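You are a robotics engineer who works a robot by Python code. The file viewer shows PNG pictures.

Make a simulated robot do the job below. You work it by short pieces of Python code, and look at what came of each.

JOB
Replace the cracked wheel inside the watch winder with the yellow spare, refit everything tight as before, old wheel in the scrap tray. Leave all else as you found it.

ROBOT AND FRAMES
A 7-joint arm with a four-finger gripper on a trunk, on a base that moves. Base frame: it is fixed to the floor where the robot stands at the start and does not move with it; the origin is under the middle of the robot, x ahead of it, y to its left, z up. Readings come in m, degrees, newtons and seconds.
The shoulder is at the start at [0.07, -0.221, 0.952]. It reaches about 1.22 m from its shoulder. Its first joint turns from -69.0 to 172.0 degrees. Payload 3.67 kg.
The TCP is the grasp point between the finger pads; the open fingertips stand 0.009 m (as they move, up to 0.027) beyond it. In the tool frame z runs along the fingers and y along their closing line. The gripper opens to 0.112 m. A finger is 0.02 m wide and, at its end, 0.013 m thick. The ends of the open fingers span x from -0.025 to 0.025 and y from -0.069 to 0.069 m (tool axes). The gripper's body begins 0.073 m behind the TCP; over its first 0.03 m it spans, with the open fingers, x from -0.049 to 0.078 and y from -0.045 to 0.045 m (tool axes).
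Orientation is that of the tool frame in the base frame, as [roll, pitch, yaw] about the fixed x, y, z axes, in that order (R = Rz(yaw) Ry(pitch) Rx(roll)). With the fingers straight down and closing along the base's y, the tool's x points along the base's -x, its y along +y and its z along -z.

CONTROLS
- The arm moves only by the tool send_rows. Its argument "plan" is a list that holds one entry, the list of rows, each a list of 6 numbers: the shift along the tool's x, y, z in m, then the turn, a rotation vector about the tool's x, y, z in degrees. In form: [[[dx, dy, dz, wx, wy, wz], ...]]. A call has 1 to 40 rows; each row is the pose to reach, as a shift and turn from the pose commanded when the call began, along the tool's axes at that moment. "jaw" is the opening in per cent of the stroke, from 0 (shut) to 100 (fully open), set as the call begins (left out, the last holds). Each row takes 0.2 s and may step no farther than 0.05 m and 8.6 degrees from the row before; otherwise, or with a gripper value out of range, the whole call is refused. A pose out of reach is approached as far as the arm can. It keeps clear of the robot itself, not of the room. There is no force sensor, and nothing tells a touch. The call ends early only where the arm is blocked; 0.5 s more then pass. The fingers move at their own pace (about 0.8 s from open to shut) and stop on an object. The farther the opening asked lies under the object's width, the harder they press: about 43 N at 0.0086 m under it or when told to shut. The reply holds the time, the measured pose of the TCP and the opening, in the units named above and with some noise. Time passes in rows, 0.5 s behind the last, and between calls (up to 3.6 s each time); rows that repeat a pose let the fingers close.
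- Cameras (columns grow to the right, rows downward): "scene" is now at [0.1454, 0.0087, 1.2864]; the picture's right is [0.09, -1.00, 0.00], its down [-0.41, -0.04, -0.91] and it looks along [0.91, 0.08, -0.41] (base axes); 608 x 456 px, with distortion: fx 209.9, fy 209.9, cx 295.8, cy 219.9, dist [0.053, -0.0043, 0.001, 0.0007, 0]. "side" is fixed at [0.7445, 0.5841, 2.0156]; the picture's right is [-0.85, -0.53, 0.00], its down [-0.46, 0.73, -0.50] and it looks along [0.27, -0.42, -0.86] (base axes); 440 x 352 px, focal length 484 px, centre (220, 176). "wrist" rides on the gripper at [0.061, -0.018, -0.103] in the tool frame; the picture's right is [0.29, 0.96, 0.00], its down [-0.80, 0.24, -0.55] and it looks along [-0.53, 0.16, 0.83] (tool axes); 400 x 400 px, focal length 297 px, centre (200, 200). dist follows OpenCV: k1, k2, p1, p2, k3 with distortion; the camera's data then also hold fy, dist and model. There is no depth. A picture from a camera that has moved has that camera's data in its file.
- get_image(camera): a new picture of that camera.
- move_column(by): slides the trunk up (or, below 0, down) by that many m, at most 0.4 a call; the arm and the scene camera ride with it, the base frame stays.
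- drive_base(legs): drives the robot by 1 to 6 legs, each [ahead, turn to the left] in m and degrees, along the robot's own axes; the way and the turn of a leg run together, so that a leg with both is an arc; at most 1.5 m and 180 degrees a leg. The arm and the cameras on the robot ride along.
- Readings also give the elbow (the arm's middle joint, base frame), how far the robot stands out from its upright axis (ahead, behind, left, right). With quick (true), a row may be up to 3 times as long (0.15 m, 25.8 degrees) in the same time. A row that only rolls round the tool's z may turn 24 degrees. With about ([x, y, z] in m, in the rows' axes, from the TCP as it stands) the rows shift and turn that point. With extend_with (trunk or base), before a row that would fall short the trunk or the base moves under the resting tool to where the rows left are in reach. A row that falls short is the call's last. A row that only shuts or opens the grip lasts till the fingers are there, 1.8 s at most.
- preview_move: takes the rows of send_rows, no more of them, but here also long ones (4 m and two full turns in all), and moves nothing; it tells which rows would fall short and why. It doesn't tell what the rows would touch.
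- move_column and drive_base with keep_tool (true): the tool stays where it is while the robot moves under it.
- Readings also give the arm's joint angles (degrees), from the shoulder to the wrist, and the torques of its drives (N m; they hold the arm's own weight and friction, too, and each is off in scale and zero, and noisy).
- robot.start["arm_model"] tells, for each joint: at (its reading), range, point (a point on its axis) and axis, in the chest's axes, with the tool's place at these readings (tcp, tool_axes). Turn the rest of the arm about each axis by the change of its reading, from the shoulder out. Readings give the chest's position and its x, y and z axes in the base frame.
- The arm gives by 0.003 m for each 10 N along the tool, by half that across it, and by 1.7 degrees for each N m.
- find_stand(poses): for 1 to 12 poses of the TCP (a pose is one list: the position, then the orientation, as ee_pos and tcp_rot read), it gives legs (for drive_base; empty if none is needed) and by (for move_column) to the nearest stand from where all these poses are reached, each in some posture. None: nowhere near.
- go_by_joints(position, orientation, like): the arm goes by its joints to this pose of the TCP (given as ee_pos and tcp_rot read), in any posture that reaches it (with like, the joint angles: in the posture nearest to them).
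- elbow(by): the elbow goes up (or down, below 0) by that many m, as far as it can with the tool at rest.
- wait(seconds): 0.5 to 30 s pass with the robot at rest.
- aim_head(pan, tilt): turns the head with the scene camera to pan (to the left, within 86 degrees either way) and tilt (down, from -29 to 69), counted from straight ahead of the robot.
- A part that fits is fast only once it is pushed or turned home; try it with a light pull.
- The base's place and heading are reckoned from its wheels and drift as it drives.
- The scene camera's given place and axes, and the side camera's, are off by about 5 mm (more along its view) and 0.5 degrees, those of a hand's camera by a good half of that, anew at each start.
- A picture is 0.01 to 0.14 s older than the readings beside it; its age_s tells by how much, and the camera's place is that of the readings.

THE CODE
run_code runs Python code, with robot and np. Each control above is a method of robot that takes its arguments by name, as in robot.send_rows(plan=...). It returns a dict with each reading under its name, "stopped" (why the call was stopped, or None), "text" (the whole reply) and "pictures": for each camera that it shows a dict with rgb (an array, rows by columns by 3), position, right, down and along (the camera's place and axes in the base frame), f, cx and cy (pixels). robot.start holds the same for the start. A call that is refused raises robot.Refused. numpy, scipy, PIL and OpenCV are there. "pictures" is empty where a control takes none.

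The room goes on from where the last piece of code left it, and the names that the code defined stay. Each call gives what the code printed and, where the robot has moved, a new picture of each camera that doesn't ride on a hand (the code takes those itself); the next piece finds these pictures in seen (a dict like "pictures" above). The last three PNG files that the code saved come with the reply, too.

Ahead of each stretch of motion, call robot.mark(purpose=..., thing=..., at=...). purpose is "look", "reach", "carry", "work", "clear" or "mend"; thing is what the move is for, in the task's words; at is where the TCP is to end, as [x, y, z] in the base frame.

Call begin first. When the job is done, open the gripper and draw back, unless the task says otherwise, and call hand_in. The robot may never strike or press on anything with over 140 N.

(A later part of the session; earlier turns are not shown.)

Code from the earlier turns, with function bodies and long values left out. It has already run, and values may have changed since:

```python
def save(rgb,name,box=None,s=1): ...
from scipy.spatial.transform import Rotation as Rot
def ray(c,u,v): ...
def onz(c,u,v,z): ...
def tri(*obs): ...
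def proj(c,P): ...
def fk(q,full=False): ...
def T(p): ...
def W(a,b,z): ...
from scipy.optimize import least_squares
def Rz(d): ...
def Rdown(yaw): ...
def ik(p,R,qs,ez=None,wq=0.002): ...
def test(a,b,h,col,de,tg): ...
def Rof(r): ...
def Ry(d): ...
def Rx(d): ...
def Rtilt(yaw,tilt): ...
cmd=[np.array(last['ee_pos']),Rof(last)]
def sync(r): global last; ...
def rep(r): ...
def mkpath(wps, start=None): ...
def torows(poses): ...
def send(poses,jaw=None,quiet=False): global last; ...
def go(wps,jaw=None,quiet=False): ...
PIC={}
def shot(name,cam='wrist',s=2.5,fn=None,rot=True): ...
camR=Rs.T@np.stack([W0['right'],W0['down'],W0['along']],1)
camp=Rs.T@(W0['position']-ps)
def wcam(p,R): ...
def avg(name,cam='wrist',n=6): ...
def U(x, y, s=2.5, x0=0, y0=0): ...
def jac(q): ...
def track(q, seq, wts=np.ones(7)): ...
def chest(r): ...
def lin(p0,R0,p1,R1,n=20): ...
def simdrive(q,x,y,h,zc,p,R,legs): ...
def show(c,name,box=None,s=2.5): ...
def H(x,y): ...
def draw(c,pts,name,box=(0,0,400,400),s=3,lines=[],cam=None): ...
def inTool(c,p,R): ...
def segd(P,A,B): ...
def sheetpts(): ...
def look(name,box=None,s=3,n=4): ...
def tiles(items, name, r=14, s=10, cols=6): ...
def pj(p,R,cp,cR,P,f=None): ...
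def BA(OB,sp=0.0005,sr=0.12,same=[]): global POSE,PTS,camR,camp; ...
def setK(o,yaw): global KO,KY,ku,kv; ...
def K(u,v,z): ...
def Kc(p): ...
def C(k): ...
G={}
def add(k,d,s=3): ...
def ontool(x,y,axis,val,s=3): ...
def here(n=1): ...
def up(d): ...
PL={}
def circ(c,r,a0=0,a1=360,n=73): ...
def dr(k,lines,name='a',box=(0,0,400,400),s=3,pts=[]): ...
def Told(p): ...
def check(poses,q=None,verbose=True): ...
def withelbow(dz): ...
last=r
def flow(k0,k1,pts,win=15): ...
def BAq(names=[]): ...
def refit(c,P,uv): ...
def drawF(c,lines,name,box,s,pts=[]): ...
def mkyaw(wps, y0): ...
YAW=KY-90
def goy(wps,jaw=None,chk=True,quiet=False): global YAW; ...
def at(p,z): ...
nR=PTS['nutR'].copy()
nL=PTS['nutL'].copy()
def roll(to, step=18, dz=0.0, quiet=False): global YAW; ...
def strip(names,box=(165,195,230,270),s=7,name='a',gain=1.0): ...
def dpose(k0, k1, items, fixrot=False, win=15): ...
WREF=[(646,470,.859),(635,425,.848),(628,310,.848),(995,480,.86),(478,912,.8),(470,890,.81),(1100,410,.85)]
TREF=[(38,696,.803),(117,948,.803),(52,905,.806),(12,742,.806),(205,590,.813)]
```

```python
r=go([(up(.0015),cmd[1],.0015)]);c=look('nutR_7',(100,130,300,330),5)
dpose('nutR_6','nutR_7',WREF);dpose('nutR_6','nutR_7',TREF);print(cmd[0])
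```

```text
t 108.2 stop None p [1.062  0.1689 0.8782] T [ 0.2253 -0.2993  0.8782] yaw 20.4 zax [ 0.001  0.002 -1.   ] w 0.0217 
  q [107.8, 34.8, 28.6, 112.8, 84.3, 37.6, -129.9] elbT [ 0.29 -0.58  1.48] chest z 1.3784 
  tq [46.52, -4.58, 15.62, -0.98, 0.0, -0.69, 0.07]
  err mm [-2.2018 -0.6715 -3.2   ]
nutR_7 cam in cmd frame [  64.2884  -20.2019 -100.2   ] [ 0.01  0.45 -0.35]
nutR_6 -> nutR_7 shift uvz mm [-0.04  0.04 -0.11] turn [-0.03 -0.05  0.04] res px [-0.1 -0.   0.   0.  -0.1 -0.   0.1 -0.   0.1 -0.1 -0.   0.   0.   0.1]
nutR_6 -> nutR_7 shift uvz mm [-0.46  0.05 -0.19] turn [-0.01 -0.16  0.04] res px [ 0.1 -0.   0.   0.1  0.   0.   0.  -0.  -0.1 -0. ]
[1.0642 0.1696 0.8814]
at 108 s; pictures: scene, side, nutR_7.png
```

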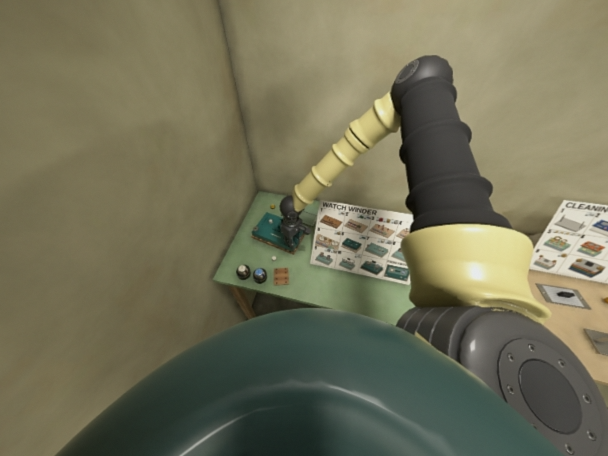

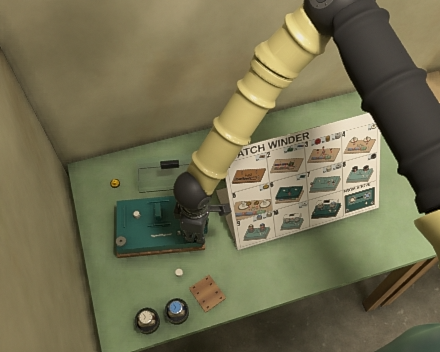

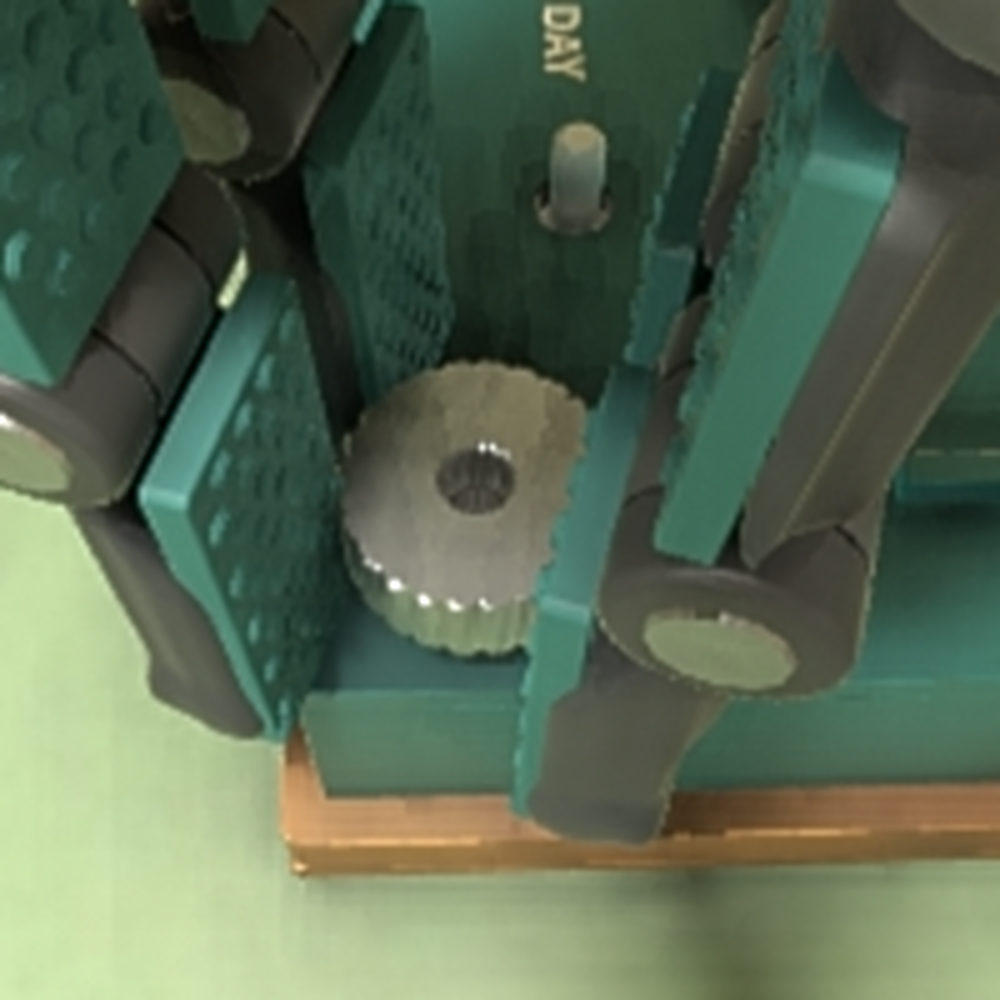

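```python
def stroke_off(zg,y0,y1,name,pull=.0032):
    r=send(here(1),jaw=31,quiet=True)
    r=roll(y0,23.5,dz=zg-cmd[0][2],quiet=True)
    r=send(here(1),jaw=12,quiet=True);z0=r['ee_pos'][2]
    r=roll(y1,22,dz=pull);c=look(name,(100,130,300,330),5)
    print('rise by reading %.1f mm'%((r['ee_pos'][2]-z0)*1000))
def roll(to,step=18,dz=0.0,quiet=False):
    global YAW
    sg=np.sign(to-YAW);ps_=[];y=YAW;z=0;nz=int(np.ceil(abs(dz)/.0017)) if abs(dz)>1e-6 else 0
    nr=int(np.ceil((abs(to-YAW)-8*nz)/step));st=(abs(to-YAW)-8*nz)/nr
    slots=set(np.round(np.linspace(0,nr+nz-1,nz,endpoint=False)).astype(int)) if nz else set()
    for k in range(nr+nz):
        if k in slots: y+=sg*8;z+=dz/nz
        else: y+=sg*st
        ps_.append((cmd[0]+[0,0,z],Rdown(y)))
    r=send(ps_,quiet=quiet)
    if not r['stopped']: YAW=to
    return r
stroke_off(.879,-265,20,'nutR_8')
dpose('nutR_6','nutR_8',WREF);dpose('nutR_6','nutR_8',TREF);print(cmd[0])
```

```text
t 116.2 stop None p [1.0628 0.1685 0.8789] T [ 0.2262 -0.2991  0.8789] yaw 20.2 zax [-0.004  0.    -1.   ] w 0.0227 
  q [108.1, 34.8, 28.7, 112.8, 85.1, 38.0, -130.2] elbT [ 0.29 -0.59  1.48] chest z 1.3772 
  tq [45.53, -5.82, 14.84, -1.38, -0.18, -0.94, -0.02]
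  err mm [-1.4018 -1.0715 -3.3   ]
nutR_8 cam in cmd frame [  64.0745  -19.322  -101.2   ] [ 0.06  0.72 -0.24]
rise by reading 0.0 mm
nutR_6 -> nutR_8 shift uvz mm [-0.   -0.04  0.68] turn [-0.16  0.16 -0.08] res px [ 0.1 -0.  -0.   0.1  0.   0.  -0.1 -0.1 -0.1  0.   0.   0.   0.1  0. ]
nutR_6 -> nutR_8 shift uvz mm [-0.62 -0.12  0.57] turn [-0.06  0.08 -0.25] res px [ 0.  -0.  -0.   0.  -0.1 -0.  -0.   0.   0.   0. ]
[1.0642 0.1696 0.8822]
at 116 s; pictures: scene, side, nutR_8.png
```

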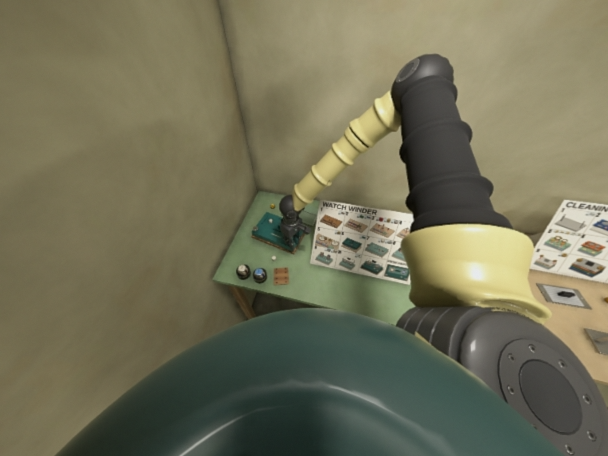

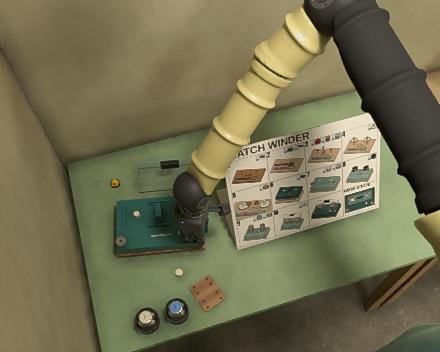

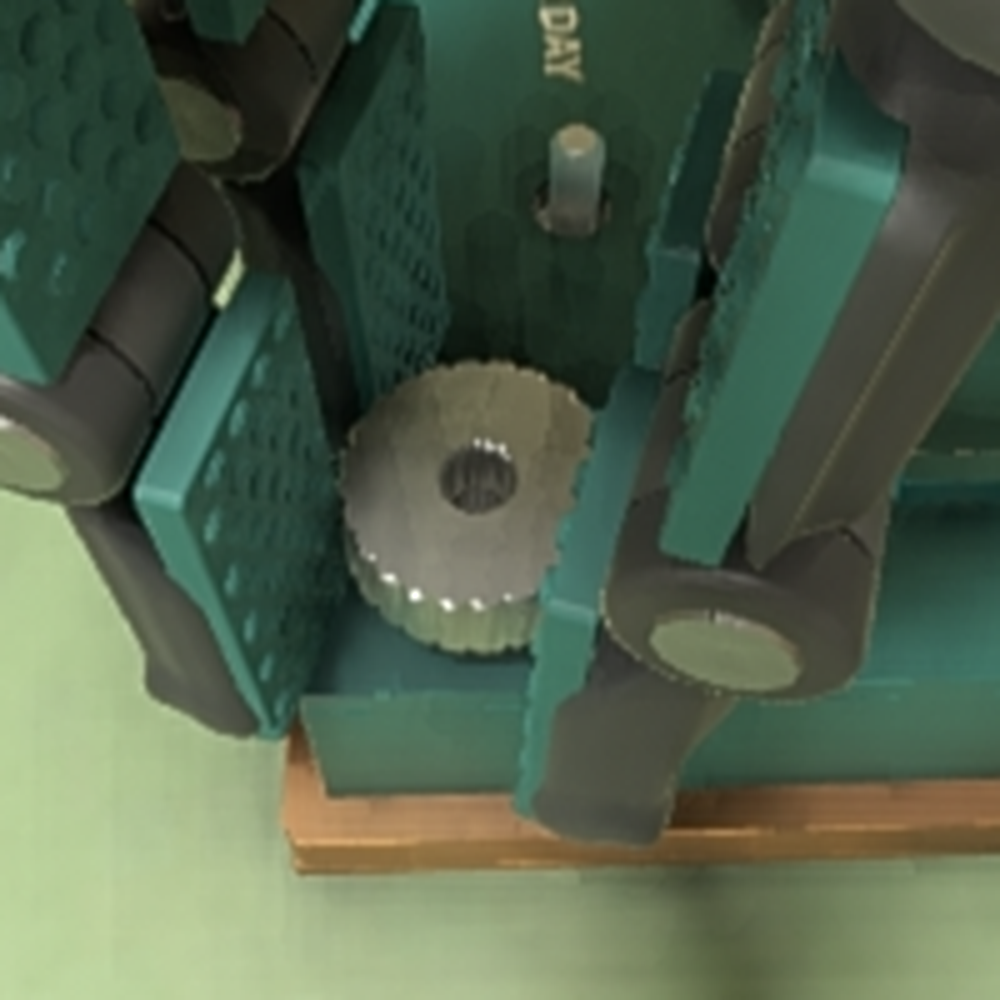

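```python
check([(at(nR,.88),Rdown(y)) for y in np.linspace(20,35,4)]);check([(at(nR,.88),Rdown(y)) for y in np.linspace(20,-275,30)])
TURN={'R':855}
zg=.8797
for i in range(2):
    stroke_off(zg,-275,32,'nutR_s%d'%i);TURN['R']+=307;zg+=.00085
    e=(last['ee_pos'][2]-cmd[0][2])*1000;print('turned',TURN['R'],'z err',e)
    if e>-2.0 or last['stopped']: break
```

```text
rows 4 q end [ 108.   34.   28.  113.   85.   37. -145.] margin [ 62.  57. 118.  31.  79.  77.  27.] sheet clear upper/fore/hand [0.23  0.083 0.015] elbow z min 1.48
rows 30 q end [ 96.  47.  48. 113.  78.  54. 162.] margin [62. 58. 99. 31. 79. 61. 10.] sheet clear upper/fore/hand [0.165 0.069 0.022] elbow z min 1.39
t 124.6 stop None p [1.0634 0.1704 0.8797] T [ 0.2254 -0.2972  0.8797] yaw 32.3 zax [-0.002  0.003 -1.   ] w 0.0221 
  q [108.8, 35.4, 29.1, 113.5, 85.4, 38.7, -142.7] elbT [ 0.29 -0.59  1.48] chest z 1.3669 
  tq [43.96, -4.54, 14.56, 0.32, 0.08, -0.43, 0.1]
  err mm [-0.8018  0.8285 -3.2   ]
nutR_s0 cam in cmd frame [  64.2737  -17.9373 -100.4   ] [-0.04  0.54 -0.3 ]
rise by reading 0.9 mm
turned 1162 z err -3.1999999999999806
t 132.8 stop None p [1.0627 0.1677 0.884 ] T [ 0.2266 -0.2998  0.884 ] yaw 32.2 zax [-0.004  0.004 -1.   ] w 0.0224 
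  q [109.3, 35.8, 29.2, 113.6, 86.2, 39.0, -143.5] elbT [ 0.29 -0.6   1.48] chest z 1.366 
  tq [41.15, -5.4, 13.48, -0.6, -0.16, -0.71, -0.06]
  err mm [-1.5018 -1.8715  0.25  ]
nutR_s1 cam in cmd frame [  63.7752  -20.725  -103.65  ] [-0.16  0.53 -0.08]
rise by reading 4.3 mm
turned 1469 z err 0.24999999999997247
at 133 s; pictures: scene, side, nutR_s0.png, nutR_s1.png
```

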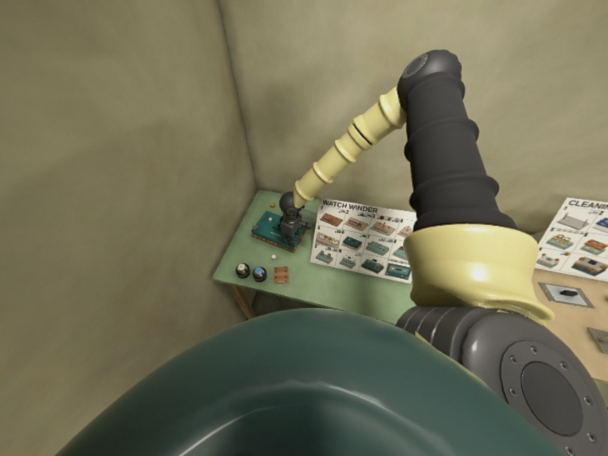

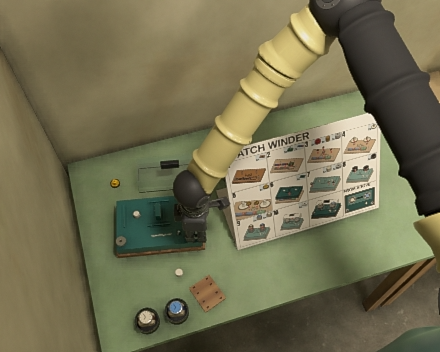

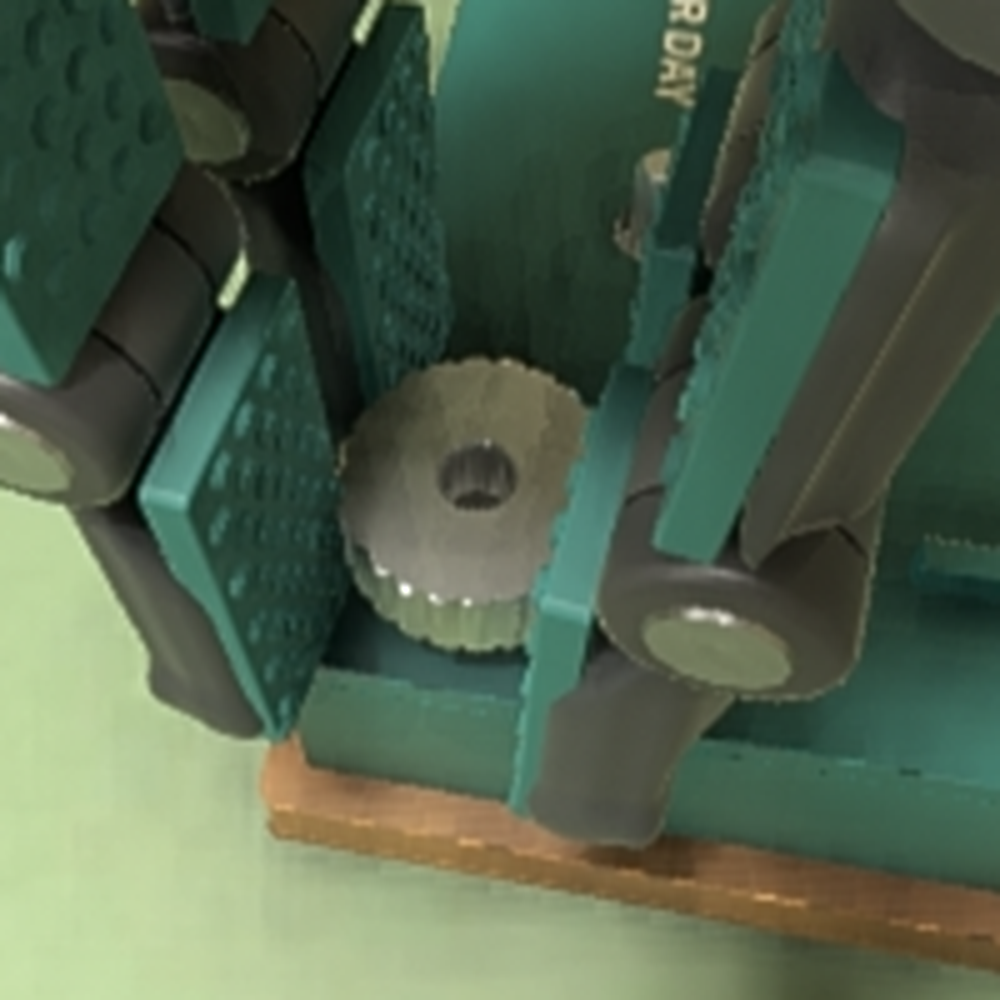

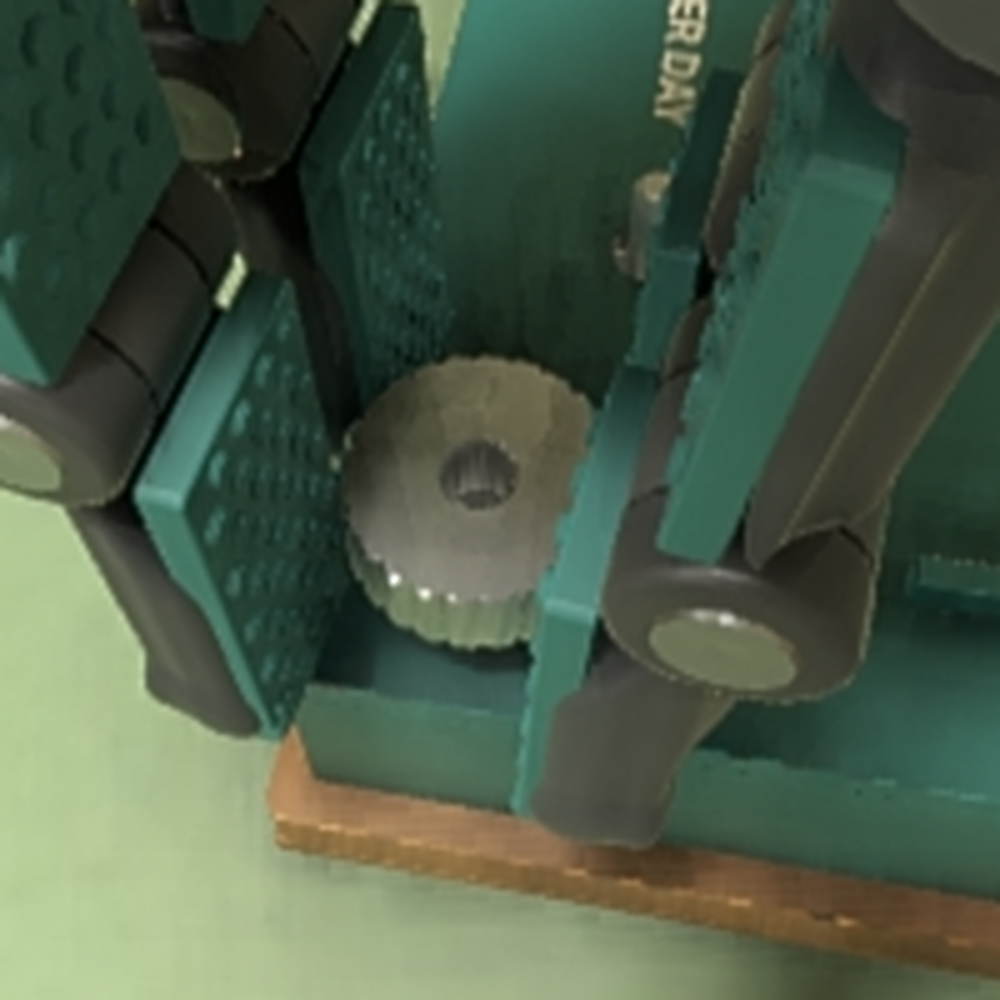

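```python
G['nutR']=(cmd[0].copy(),YAW)
robot.mark(purpose='carry',thing='right thumb nut',at=W(.165,-.172,.829).tolist())
r=go([(up(.026),cmd[1],.01)]);c=look('nutR_u');show(c,'a',(150,190,250,310),10)
```

```text
t 134.1 stop None p [1.063  0.1679 0.91  ] T [ 0.2267 -0.2994  0.91  ] yaw 31.9 zax [-0.003  0.004 -1.   ] w 0.0224 
  q [112.0, 36.7, 29.3, 115.3, 88.0, 40.4, -144.3] elbT [ 0.29 -0.61  1.5 ] chest z 1.3658 
  tq [39.74, -4.87, 12.38, 0.24, 0.19, -0.25, -0.06]
  err mm [-1.2018 -1.6715  0.25  ]
nutR_u cam in cmd frame [  65.2063  -19.2412 -102.45  ] [-0.2   0.48  0.03]
at 134 s; pictures: scene, side, nutR_u.png, a.png
```

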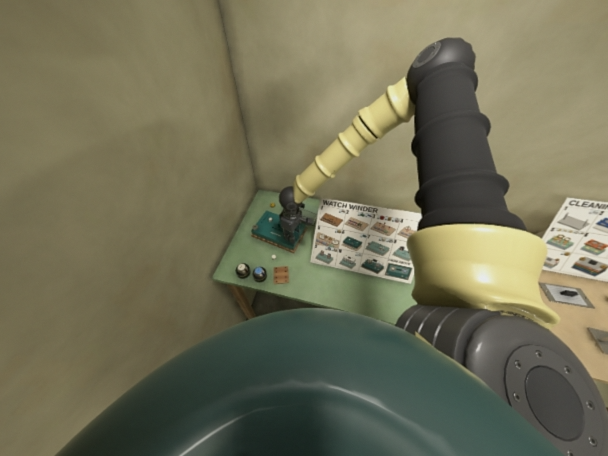

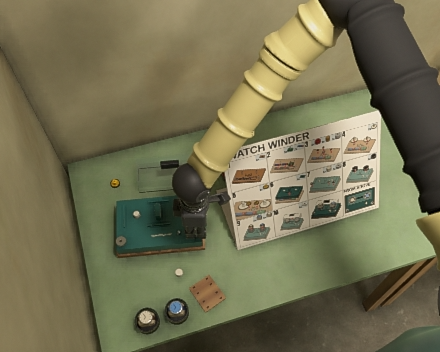

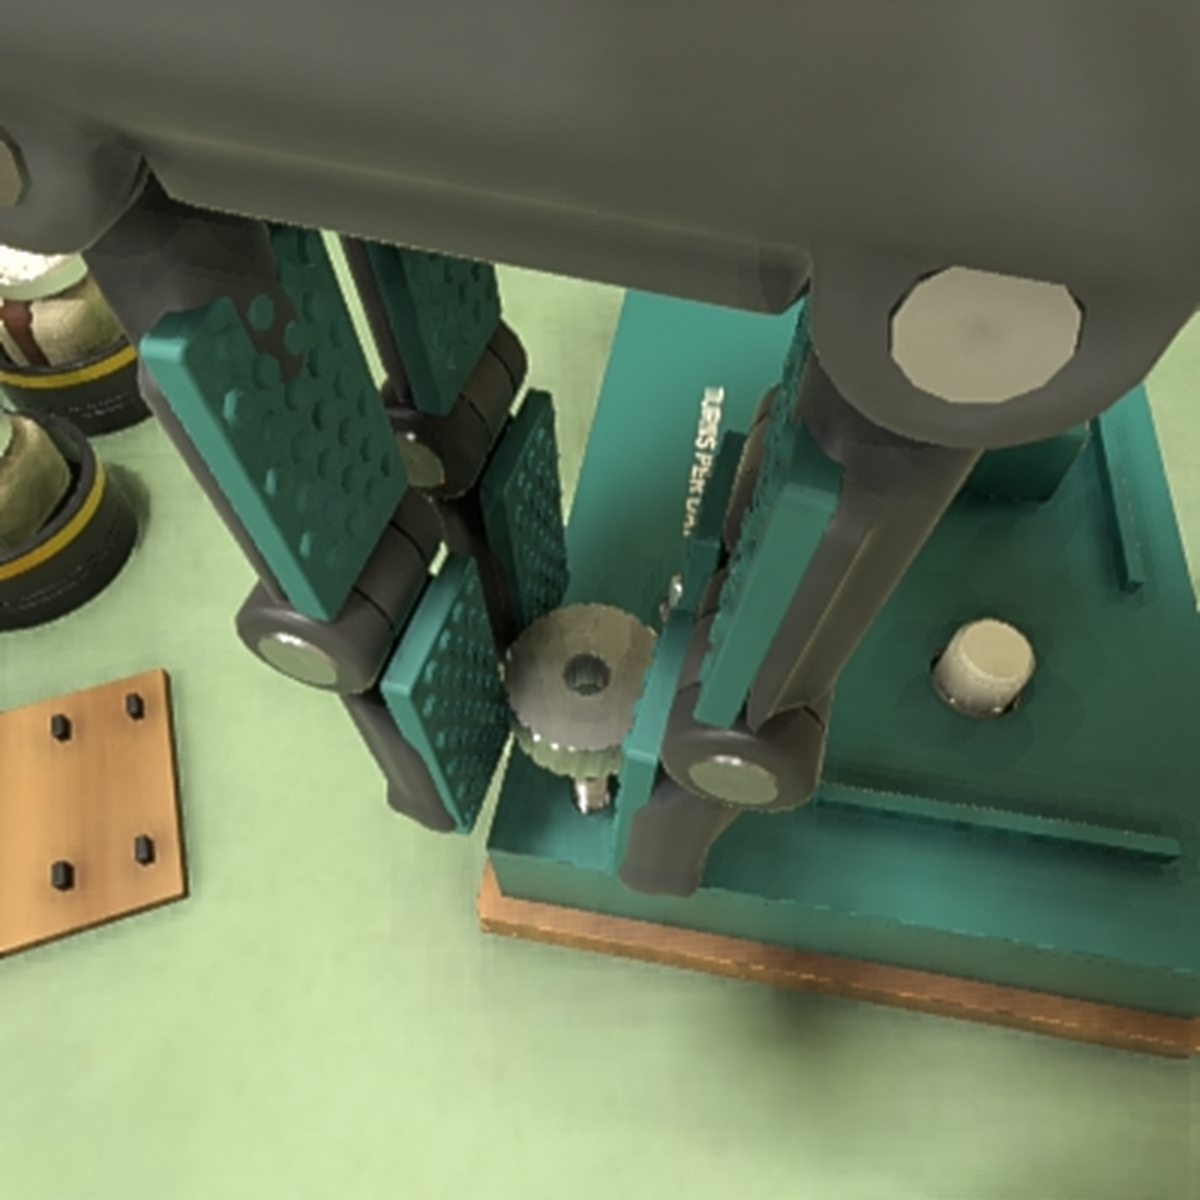

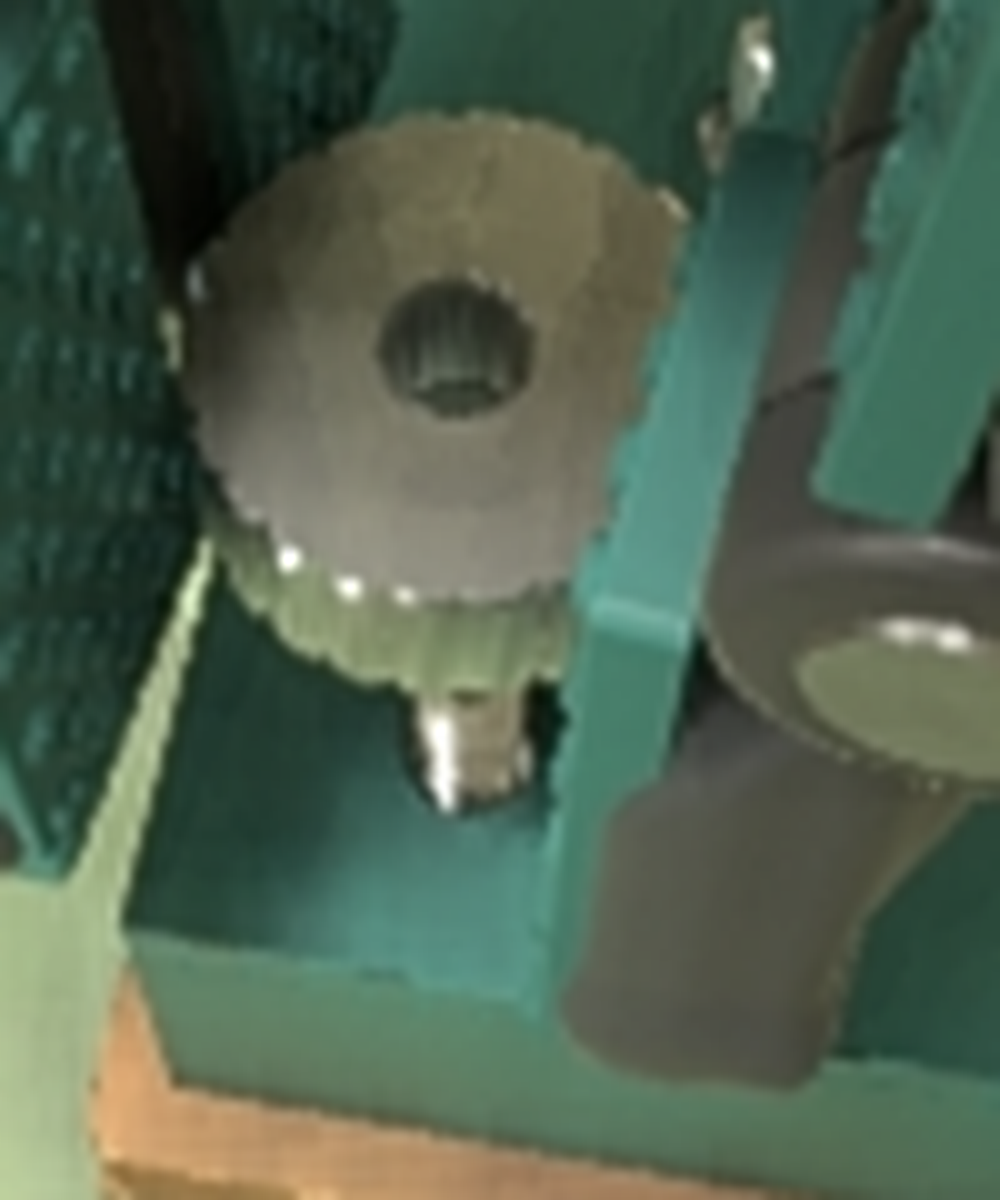

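```python
pp=W(.166,-.172,.829)
robot.mark(purpose='carry',thing='right thumb nut',at=pp.tolist())
r=goy([(at(pp,.912),KY-90+12,.035,.02),(at(pp,.842),KY-90,.03),(pp,KY-90,.007)]);c=look('nutR_p',(100,130,300,330),5)
```

```text
rows 26 q end [100.  22.  36. 105.  87.  39.  39.] margin [ 58.  45. 109.  29.  72.  72.  32.] sheet clear upper/fore/hand [0.182 0.101 0.035] elbow z min 1.42
t 139.5 stop None p [1.0969 0.3039 0.8275] T [ 0.1656 -0.1733  0.8275] yaw -141.2 zax [-0.004 -0.003 -1.   ] w 0.0224 
  q [99.3, 22.1, 37.0, 104.3, 86.5, 40.2, 38.8] elbT [ 0.28 -0.46  1.42] chest z 1.3695 
  tq [45.6, -0.14, 12.87, 0.79, 0.35, -0.43, 0.07]
  err mm [-1.1346 -0.7158 -1.5   ]
nutR_p cam in cmd frame [  58.2416  -18.3646 -103.5   ] [ 0.17  0.43 -0.22]
at 139 s; pictures: scene, side, nutR_p.png
```

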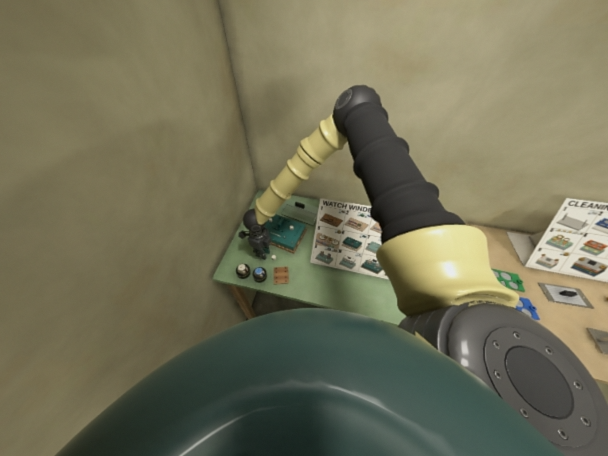

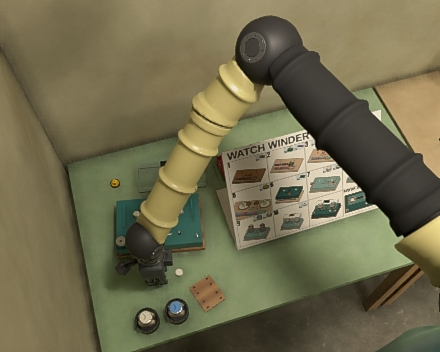

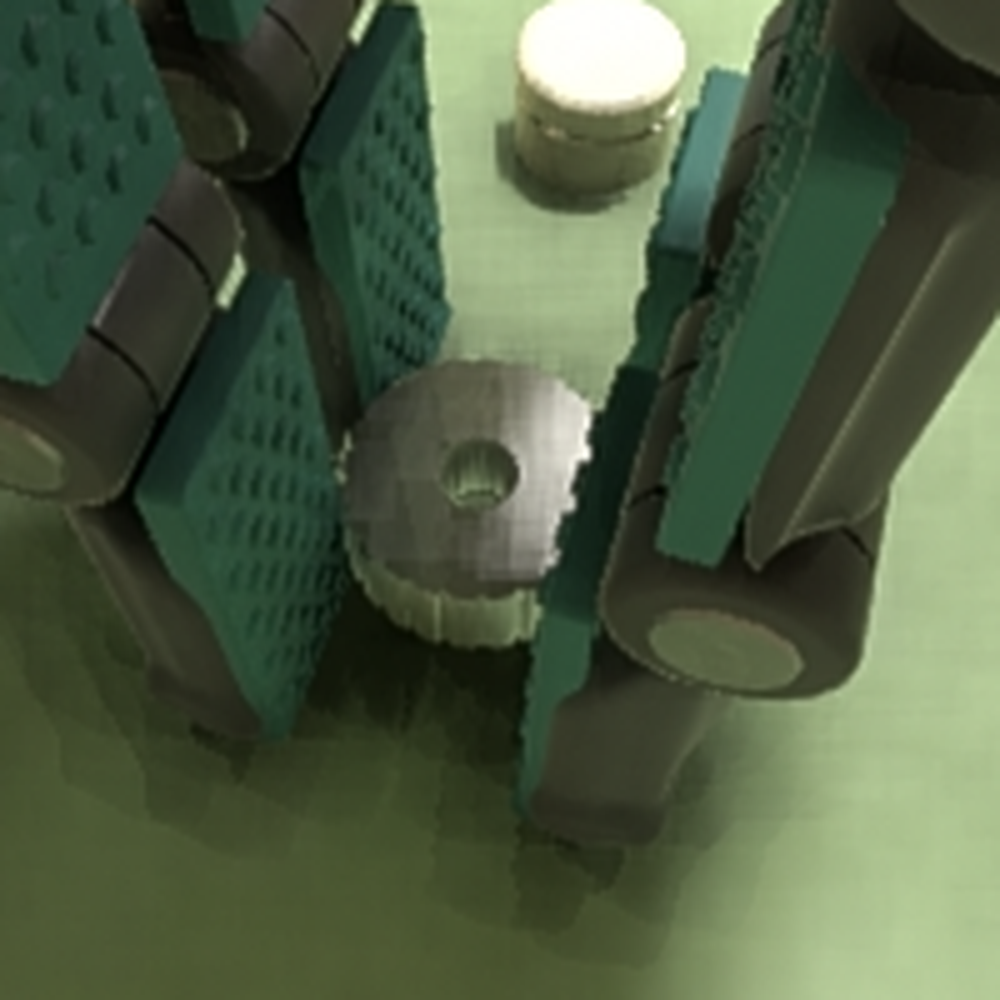

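```python
r=go([(up(-.002),cmd[1],.002)]);c=look('nutR_p2',(100,130,300,330),5)
dpose('nutR_p','nutR_p2',[(300+.6*530,390+.6*70,.813),(300+.6*675,390+.6*60,.813),(300+.6*600,390+.6*120,.81),(300+.6*560,390+.6*185,.8)])
```

```text
t 139.8 stop None p [1.0967 0.3042 0.8275] T [ 0.1652 -0.1732  0.8275] yaw -141.2 zax [ 0. -0. -1.] w 0.0224 
  q [99.2, 22.0, 37.0, 104.4, 86.2, 40.1, 39.1] elbT [ 0.27 -0.46  1.42] chest z 1.3696 
  tq [39.74, -1.43, 11.91, 0.79, 0.37, -0.71, 0.06]
  err mm [-1.3346 -0.4158  0.5   ]
nutR_p2 cam in cmd frame [  57.7253  -19.1605 -104.4   ] [ 0.    0.47 -0.15]
nutR_p -> nutR_p2 shift uvz mm [-0.1  -0.59 -1.14] turn [-0.04 -0.1  -0.01] res px [ 0.1 -0.1 -0.1  0.   0.4 -0.  -0.3  0.1]
at 140 s; pictures: scene, side, nutR_p2.png
```

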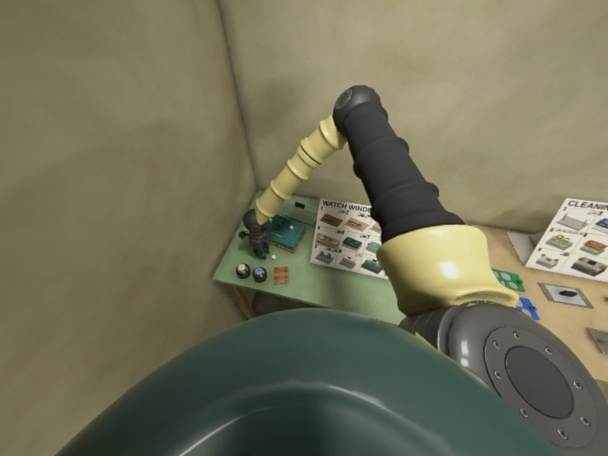

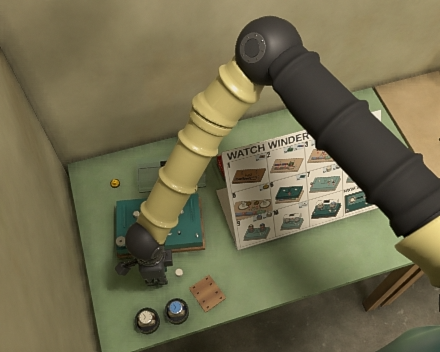

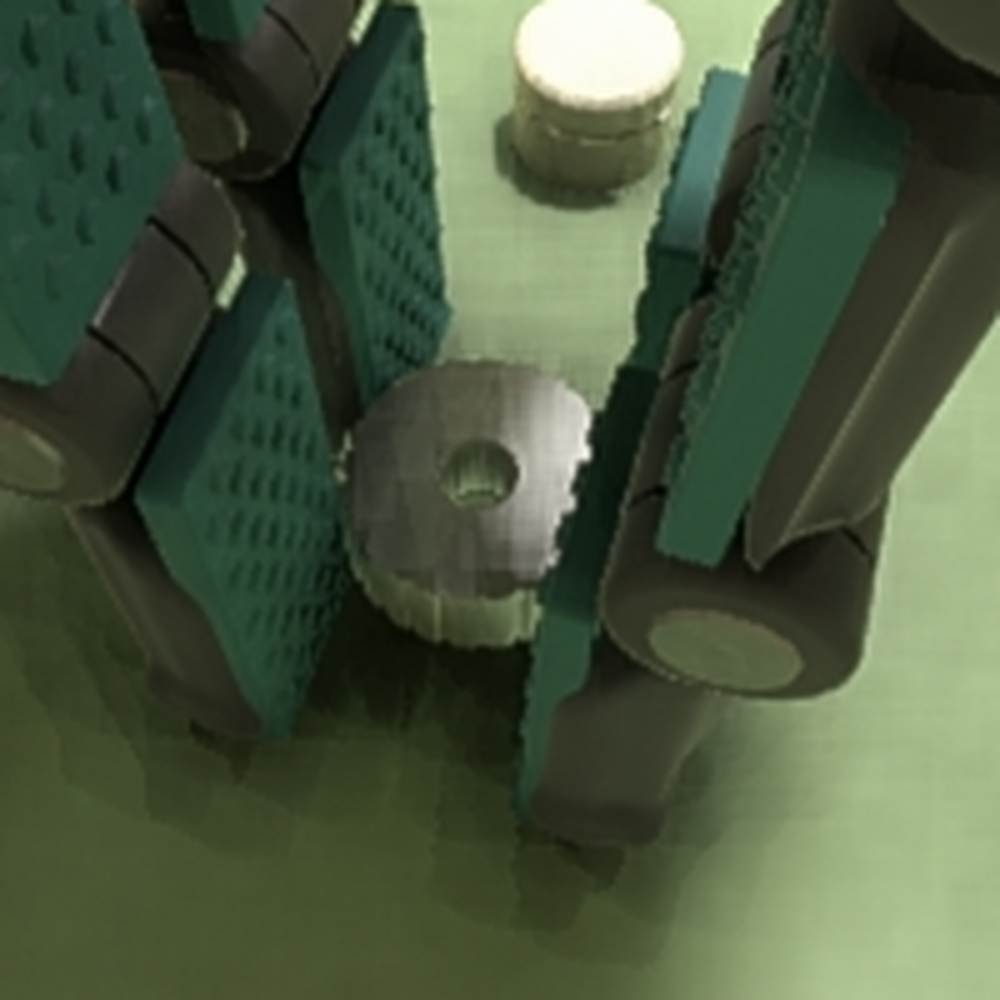

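```python
PL['nutR']=(at(cmd[0],.8285),YAW)
robot.mark(purpose='clear',thing='right thumb nut',at=up(.05).tolist())
r=send(here(1),jaw=32);c=look('nutR_r',(100,130,300,330),5)
robot.mark(purpose='reach',thing='left thumb nut',at=at(nL,.8775).tolist())
r=goy([(up(.032),YAW,.025,.01),(up(.088),YAW-25,.035,.03),(at(nL,.908),-275,.035)]);c=look('v10')
print(pj(*cmd,camp,camR,PTS['nutL'])*3+1)
```

```text
t 140.4 stop None p [1.0963 0.3051 0.828 ] T [ 0.1644 -0.1727  0.828 ] yaw -141.2 zax [ 0. -0. -1.] w 0.036 
  q [99.2, 22.0, 37.0, 104.4, 86.1, 40.0, 39.2] elbT [ 0.27 -0.46  1.42] chest z 1.3695 
  tq [42.16, -0.02, 12.23, -0.2, 0.29, -0.6, 0.0]
  err mm [-1.7346  0.4842  1.    ]
nutR_r cam in cmd frame [  57.2879  -19.2537 -105.    ] [ 0.09  0.56 -0.13]
rows 19 q end [105.  20.  37.  92. 108.  44. 151.] margin [ 64.  43. 108.  35.  56.  71.  21.] sheet clear upper/fore/hand [0.187 0.156 0.162] elbow z min 1.43
t 144.8 stop None p [1.2146 0.2922 0.906 ] T [ 0.2634 -0.1068  0.906 ] yaw 85.1 zax [-0.007 -0.001 -1.   ] w 0.036 
  q [104.2, 20.7, 38.6, 92.1, 107.2, 44.8, 150.7] elbT [ 0.26 -0.45  1.46] chest z 1.3695 
  tq [49.23, 0.04, 14.24, -4.14, 0.37, -0.39, 0.13]
  err mm [-2.511   1.0172 -2.    ]
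v10 cam in cmd frame [  62.5474  -16.9047 -102.1   ] [-0.17  0.55 -0.08]
[[587.533 758.341]]
at 145 s; pictures: scene, side, nutR_r.png, v10.png
```

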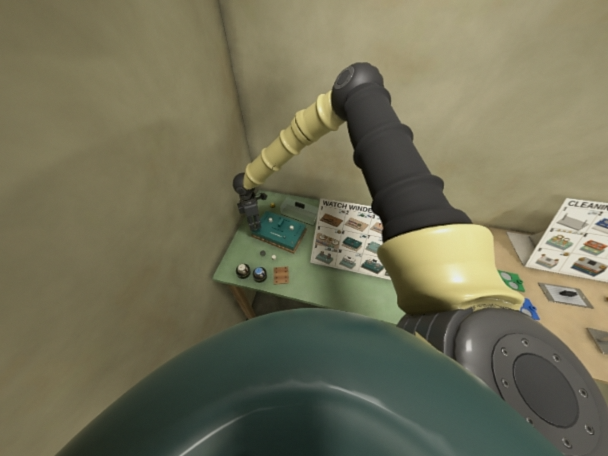

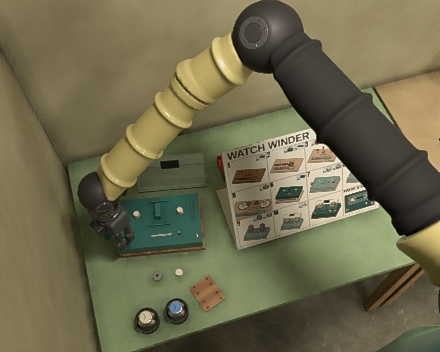

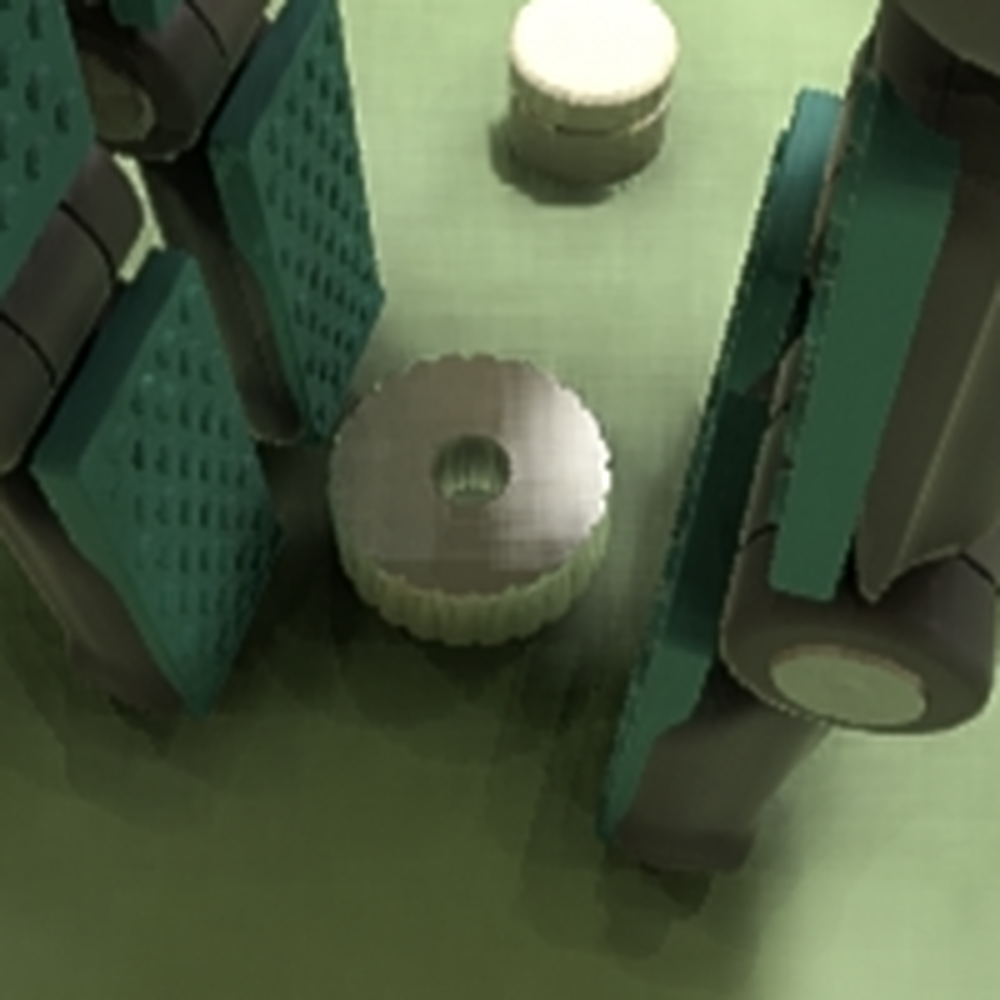

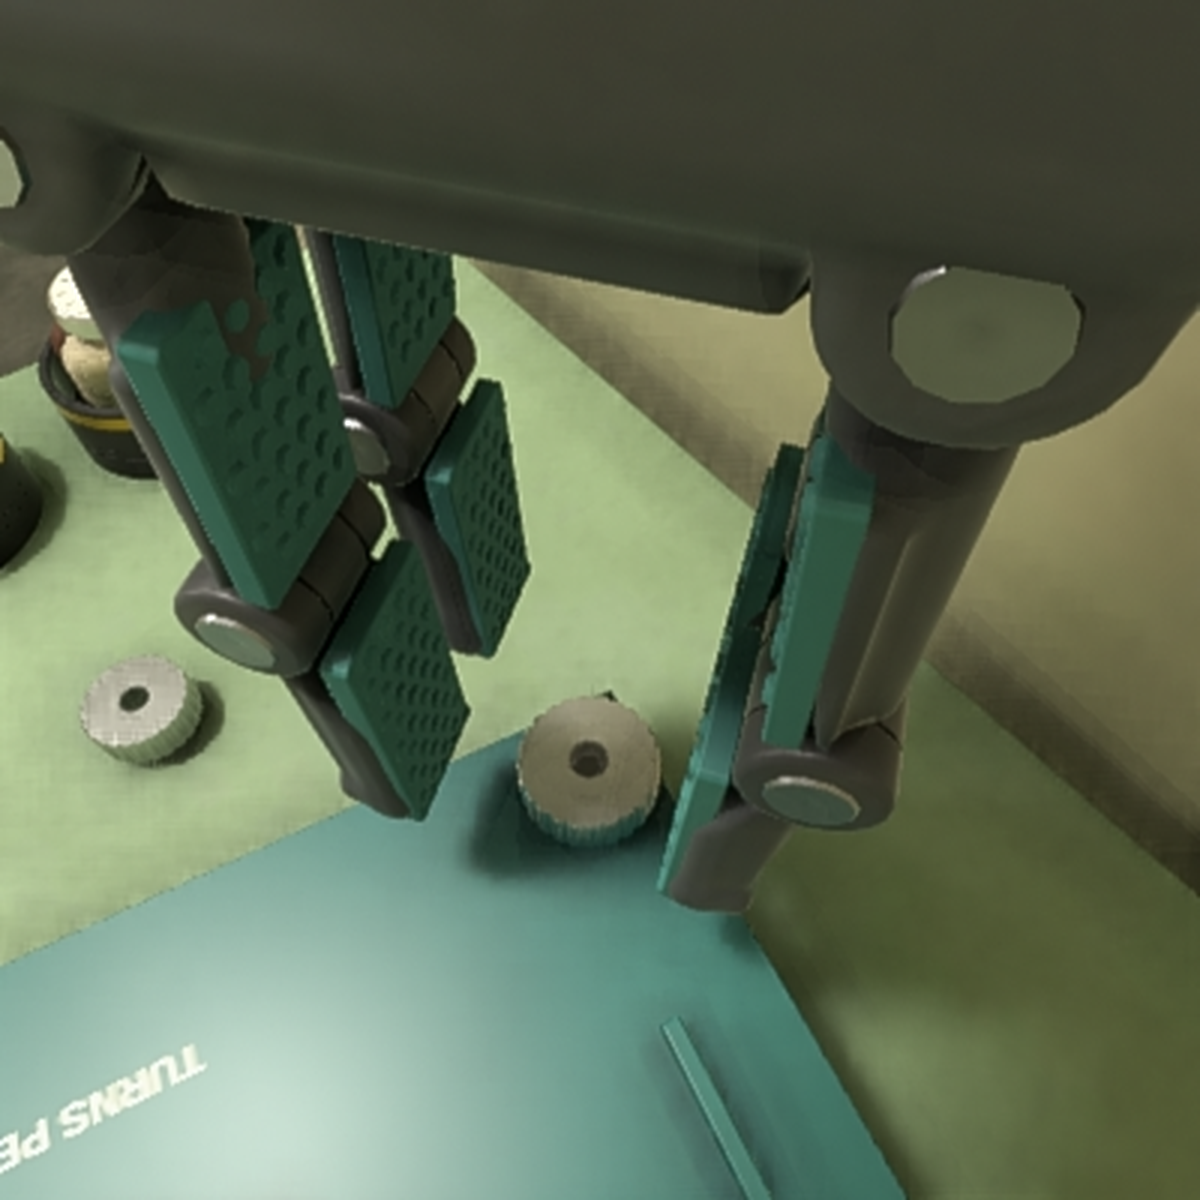

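```python
print([T(onz(C('v10'),*U(x,y,3),.7995)) for x,y in [(460,258),(750,508),(1198,900)]],T(nL))
robot.mark(purpose='reach',thing='left thumb nut',at=at(nL,.8775).tolist())
r=goy([(at(nL,.8775),-288,.013)]);c=look('nutL_0',(100,130,300,330),5)
r=send(here(1),jaw=12);c=look('nutL_g',(100,130,300,330),5)
robot.mark(purpose='work',thing='left thumb nut: unscrew',at=at(nL,.8785).tolist())
check([(cmd[0],Rdown(y)) for y in np.linspace(-288,44,30)])
r=roll(-200,15);c=look('nutL_1')
d=avg('s3','side',4);save(np.hstack([PIC['s2']['rgb'][160:270,70:220],d['rgb'][160:270,70:220]]),'a.png',None,5)
```

```text
[array([0.0479, 0.001 , 0.7995]), array([0.209 , 0.0016, 0.7995]), array([0.3604, 0.001 , 0.7995])] [ 0.266  -0.106   0.8628]
rows 4 q end [103.  19.  37.  90. 107.  42. 164.] margin [ 66.  42. 109.  52.  57.  71.   8.] sheet clear upper/fore/hand [0.222 0.194 0.204] elbow z min 1.45
t 145.9 stop None p [1.2151 0.2916 0.8762] T [ 0.2642 -0.107   0.8762] yaw 72.2 zax [-0.003 -0.003 -1.   ] w 0.036 
  q [102.5, 18.9, 36.6, 90.3, 107.5, 42.2, 163.6] elbT [ 0.26 -0.44  1.45] chest z 1.3695 
  tq [50.12, -0.44, 13.27, -3.45, 0.08, -0.41, 0.07]
  err mm [-2.011   0.4172 -1.3   ]
nutL_0 cam in cmd frame [  65.0105  -17.3263 -102.9   ] [ 0.01  0.68 -0.03]
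t 146.7 stop None p [1.2147 0.2917 0.8763] T [ 0.2638 -0.1072  0.8763] yaw 72.3 zax [-0.003 -0.004 -1.   ] w 0.0224 
  q [102.5, 18.9, 36.6, 90.4, 107.4, 42.2, 163.4] elbT [ 0.26 -0.44  1.45] chest z 1.3695 
  tq [50.18, -0.69, 15.01, -4.93, 0.3, -0.75, 0.02]
  err mm [-2.411   0.5172 -1.2   ]
nutL_g cam in cmd frame [  63.5863  -17.179  -102.4   ] [-0.02  0.68 -0.3 ]
rows 30 q end [  93.   28.   53.   90.   93.   55. -165.] margin [67. 42. 94. 54. 57. 60.  7.] sheet clear upper/fore/hand [0.159 0.149 0.189] elbow z min 1.37
t 148.3 stop None p [1.2149 0.2921 0.8765] T [ 0.2637 -0.1067  0.8765] yaw 160.0 zax [ 0.003 -0.001 -1.   ] w 0.0224 
  q [98.7, 23.1, 43.8, 90.6, 100.0, 47.8, 78.2] elbT [ 0.28 -0.47  1.42] chest z 1.3695 
  tq [50.16, 0.53, 15.3, -4.61, 0.01, -0.12, 0.03]
  err mm [-2.211   0.9172 -1.    ]
nutL_1 cam in cmd frame [  59.485   -16.3482 -102.8   ] [ 0.01  0.77 -0.02]
at 148 s; pictures: scene, side, nutL_g.png, nutL_1.png, a.png
```

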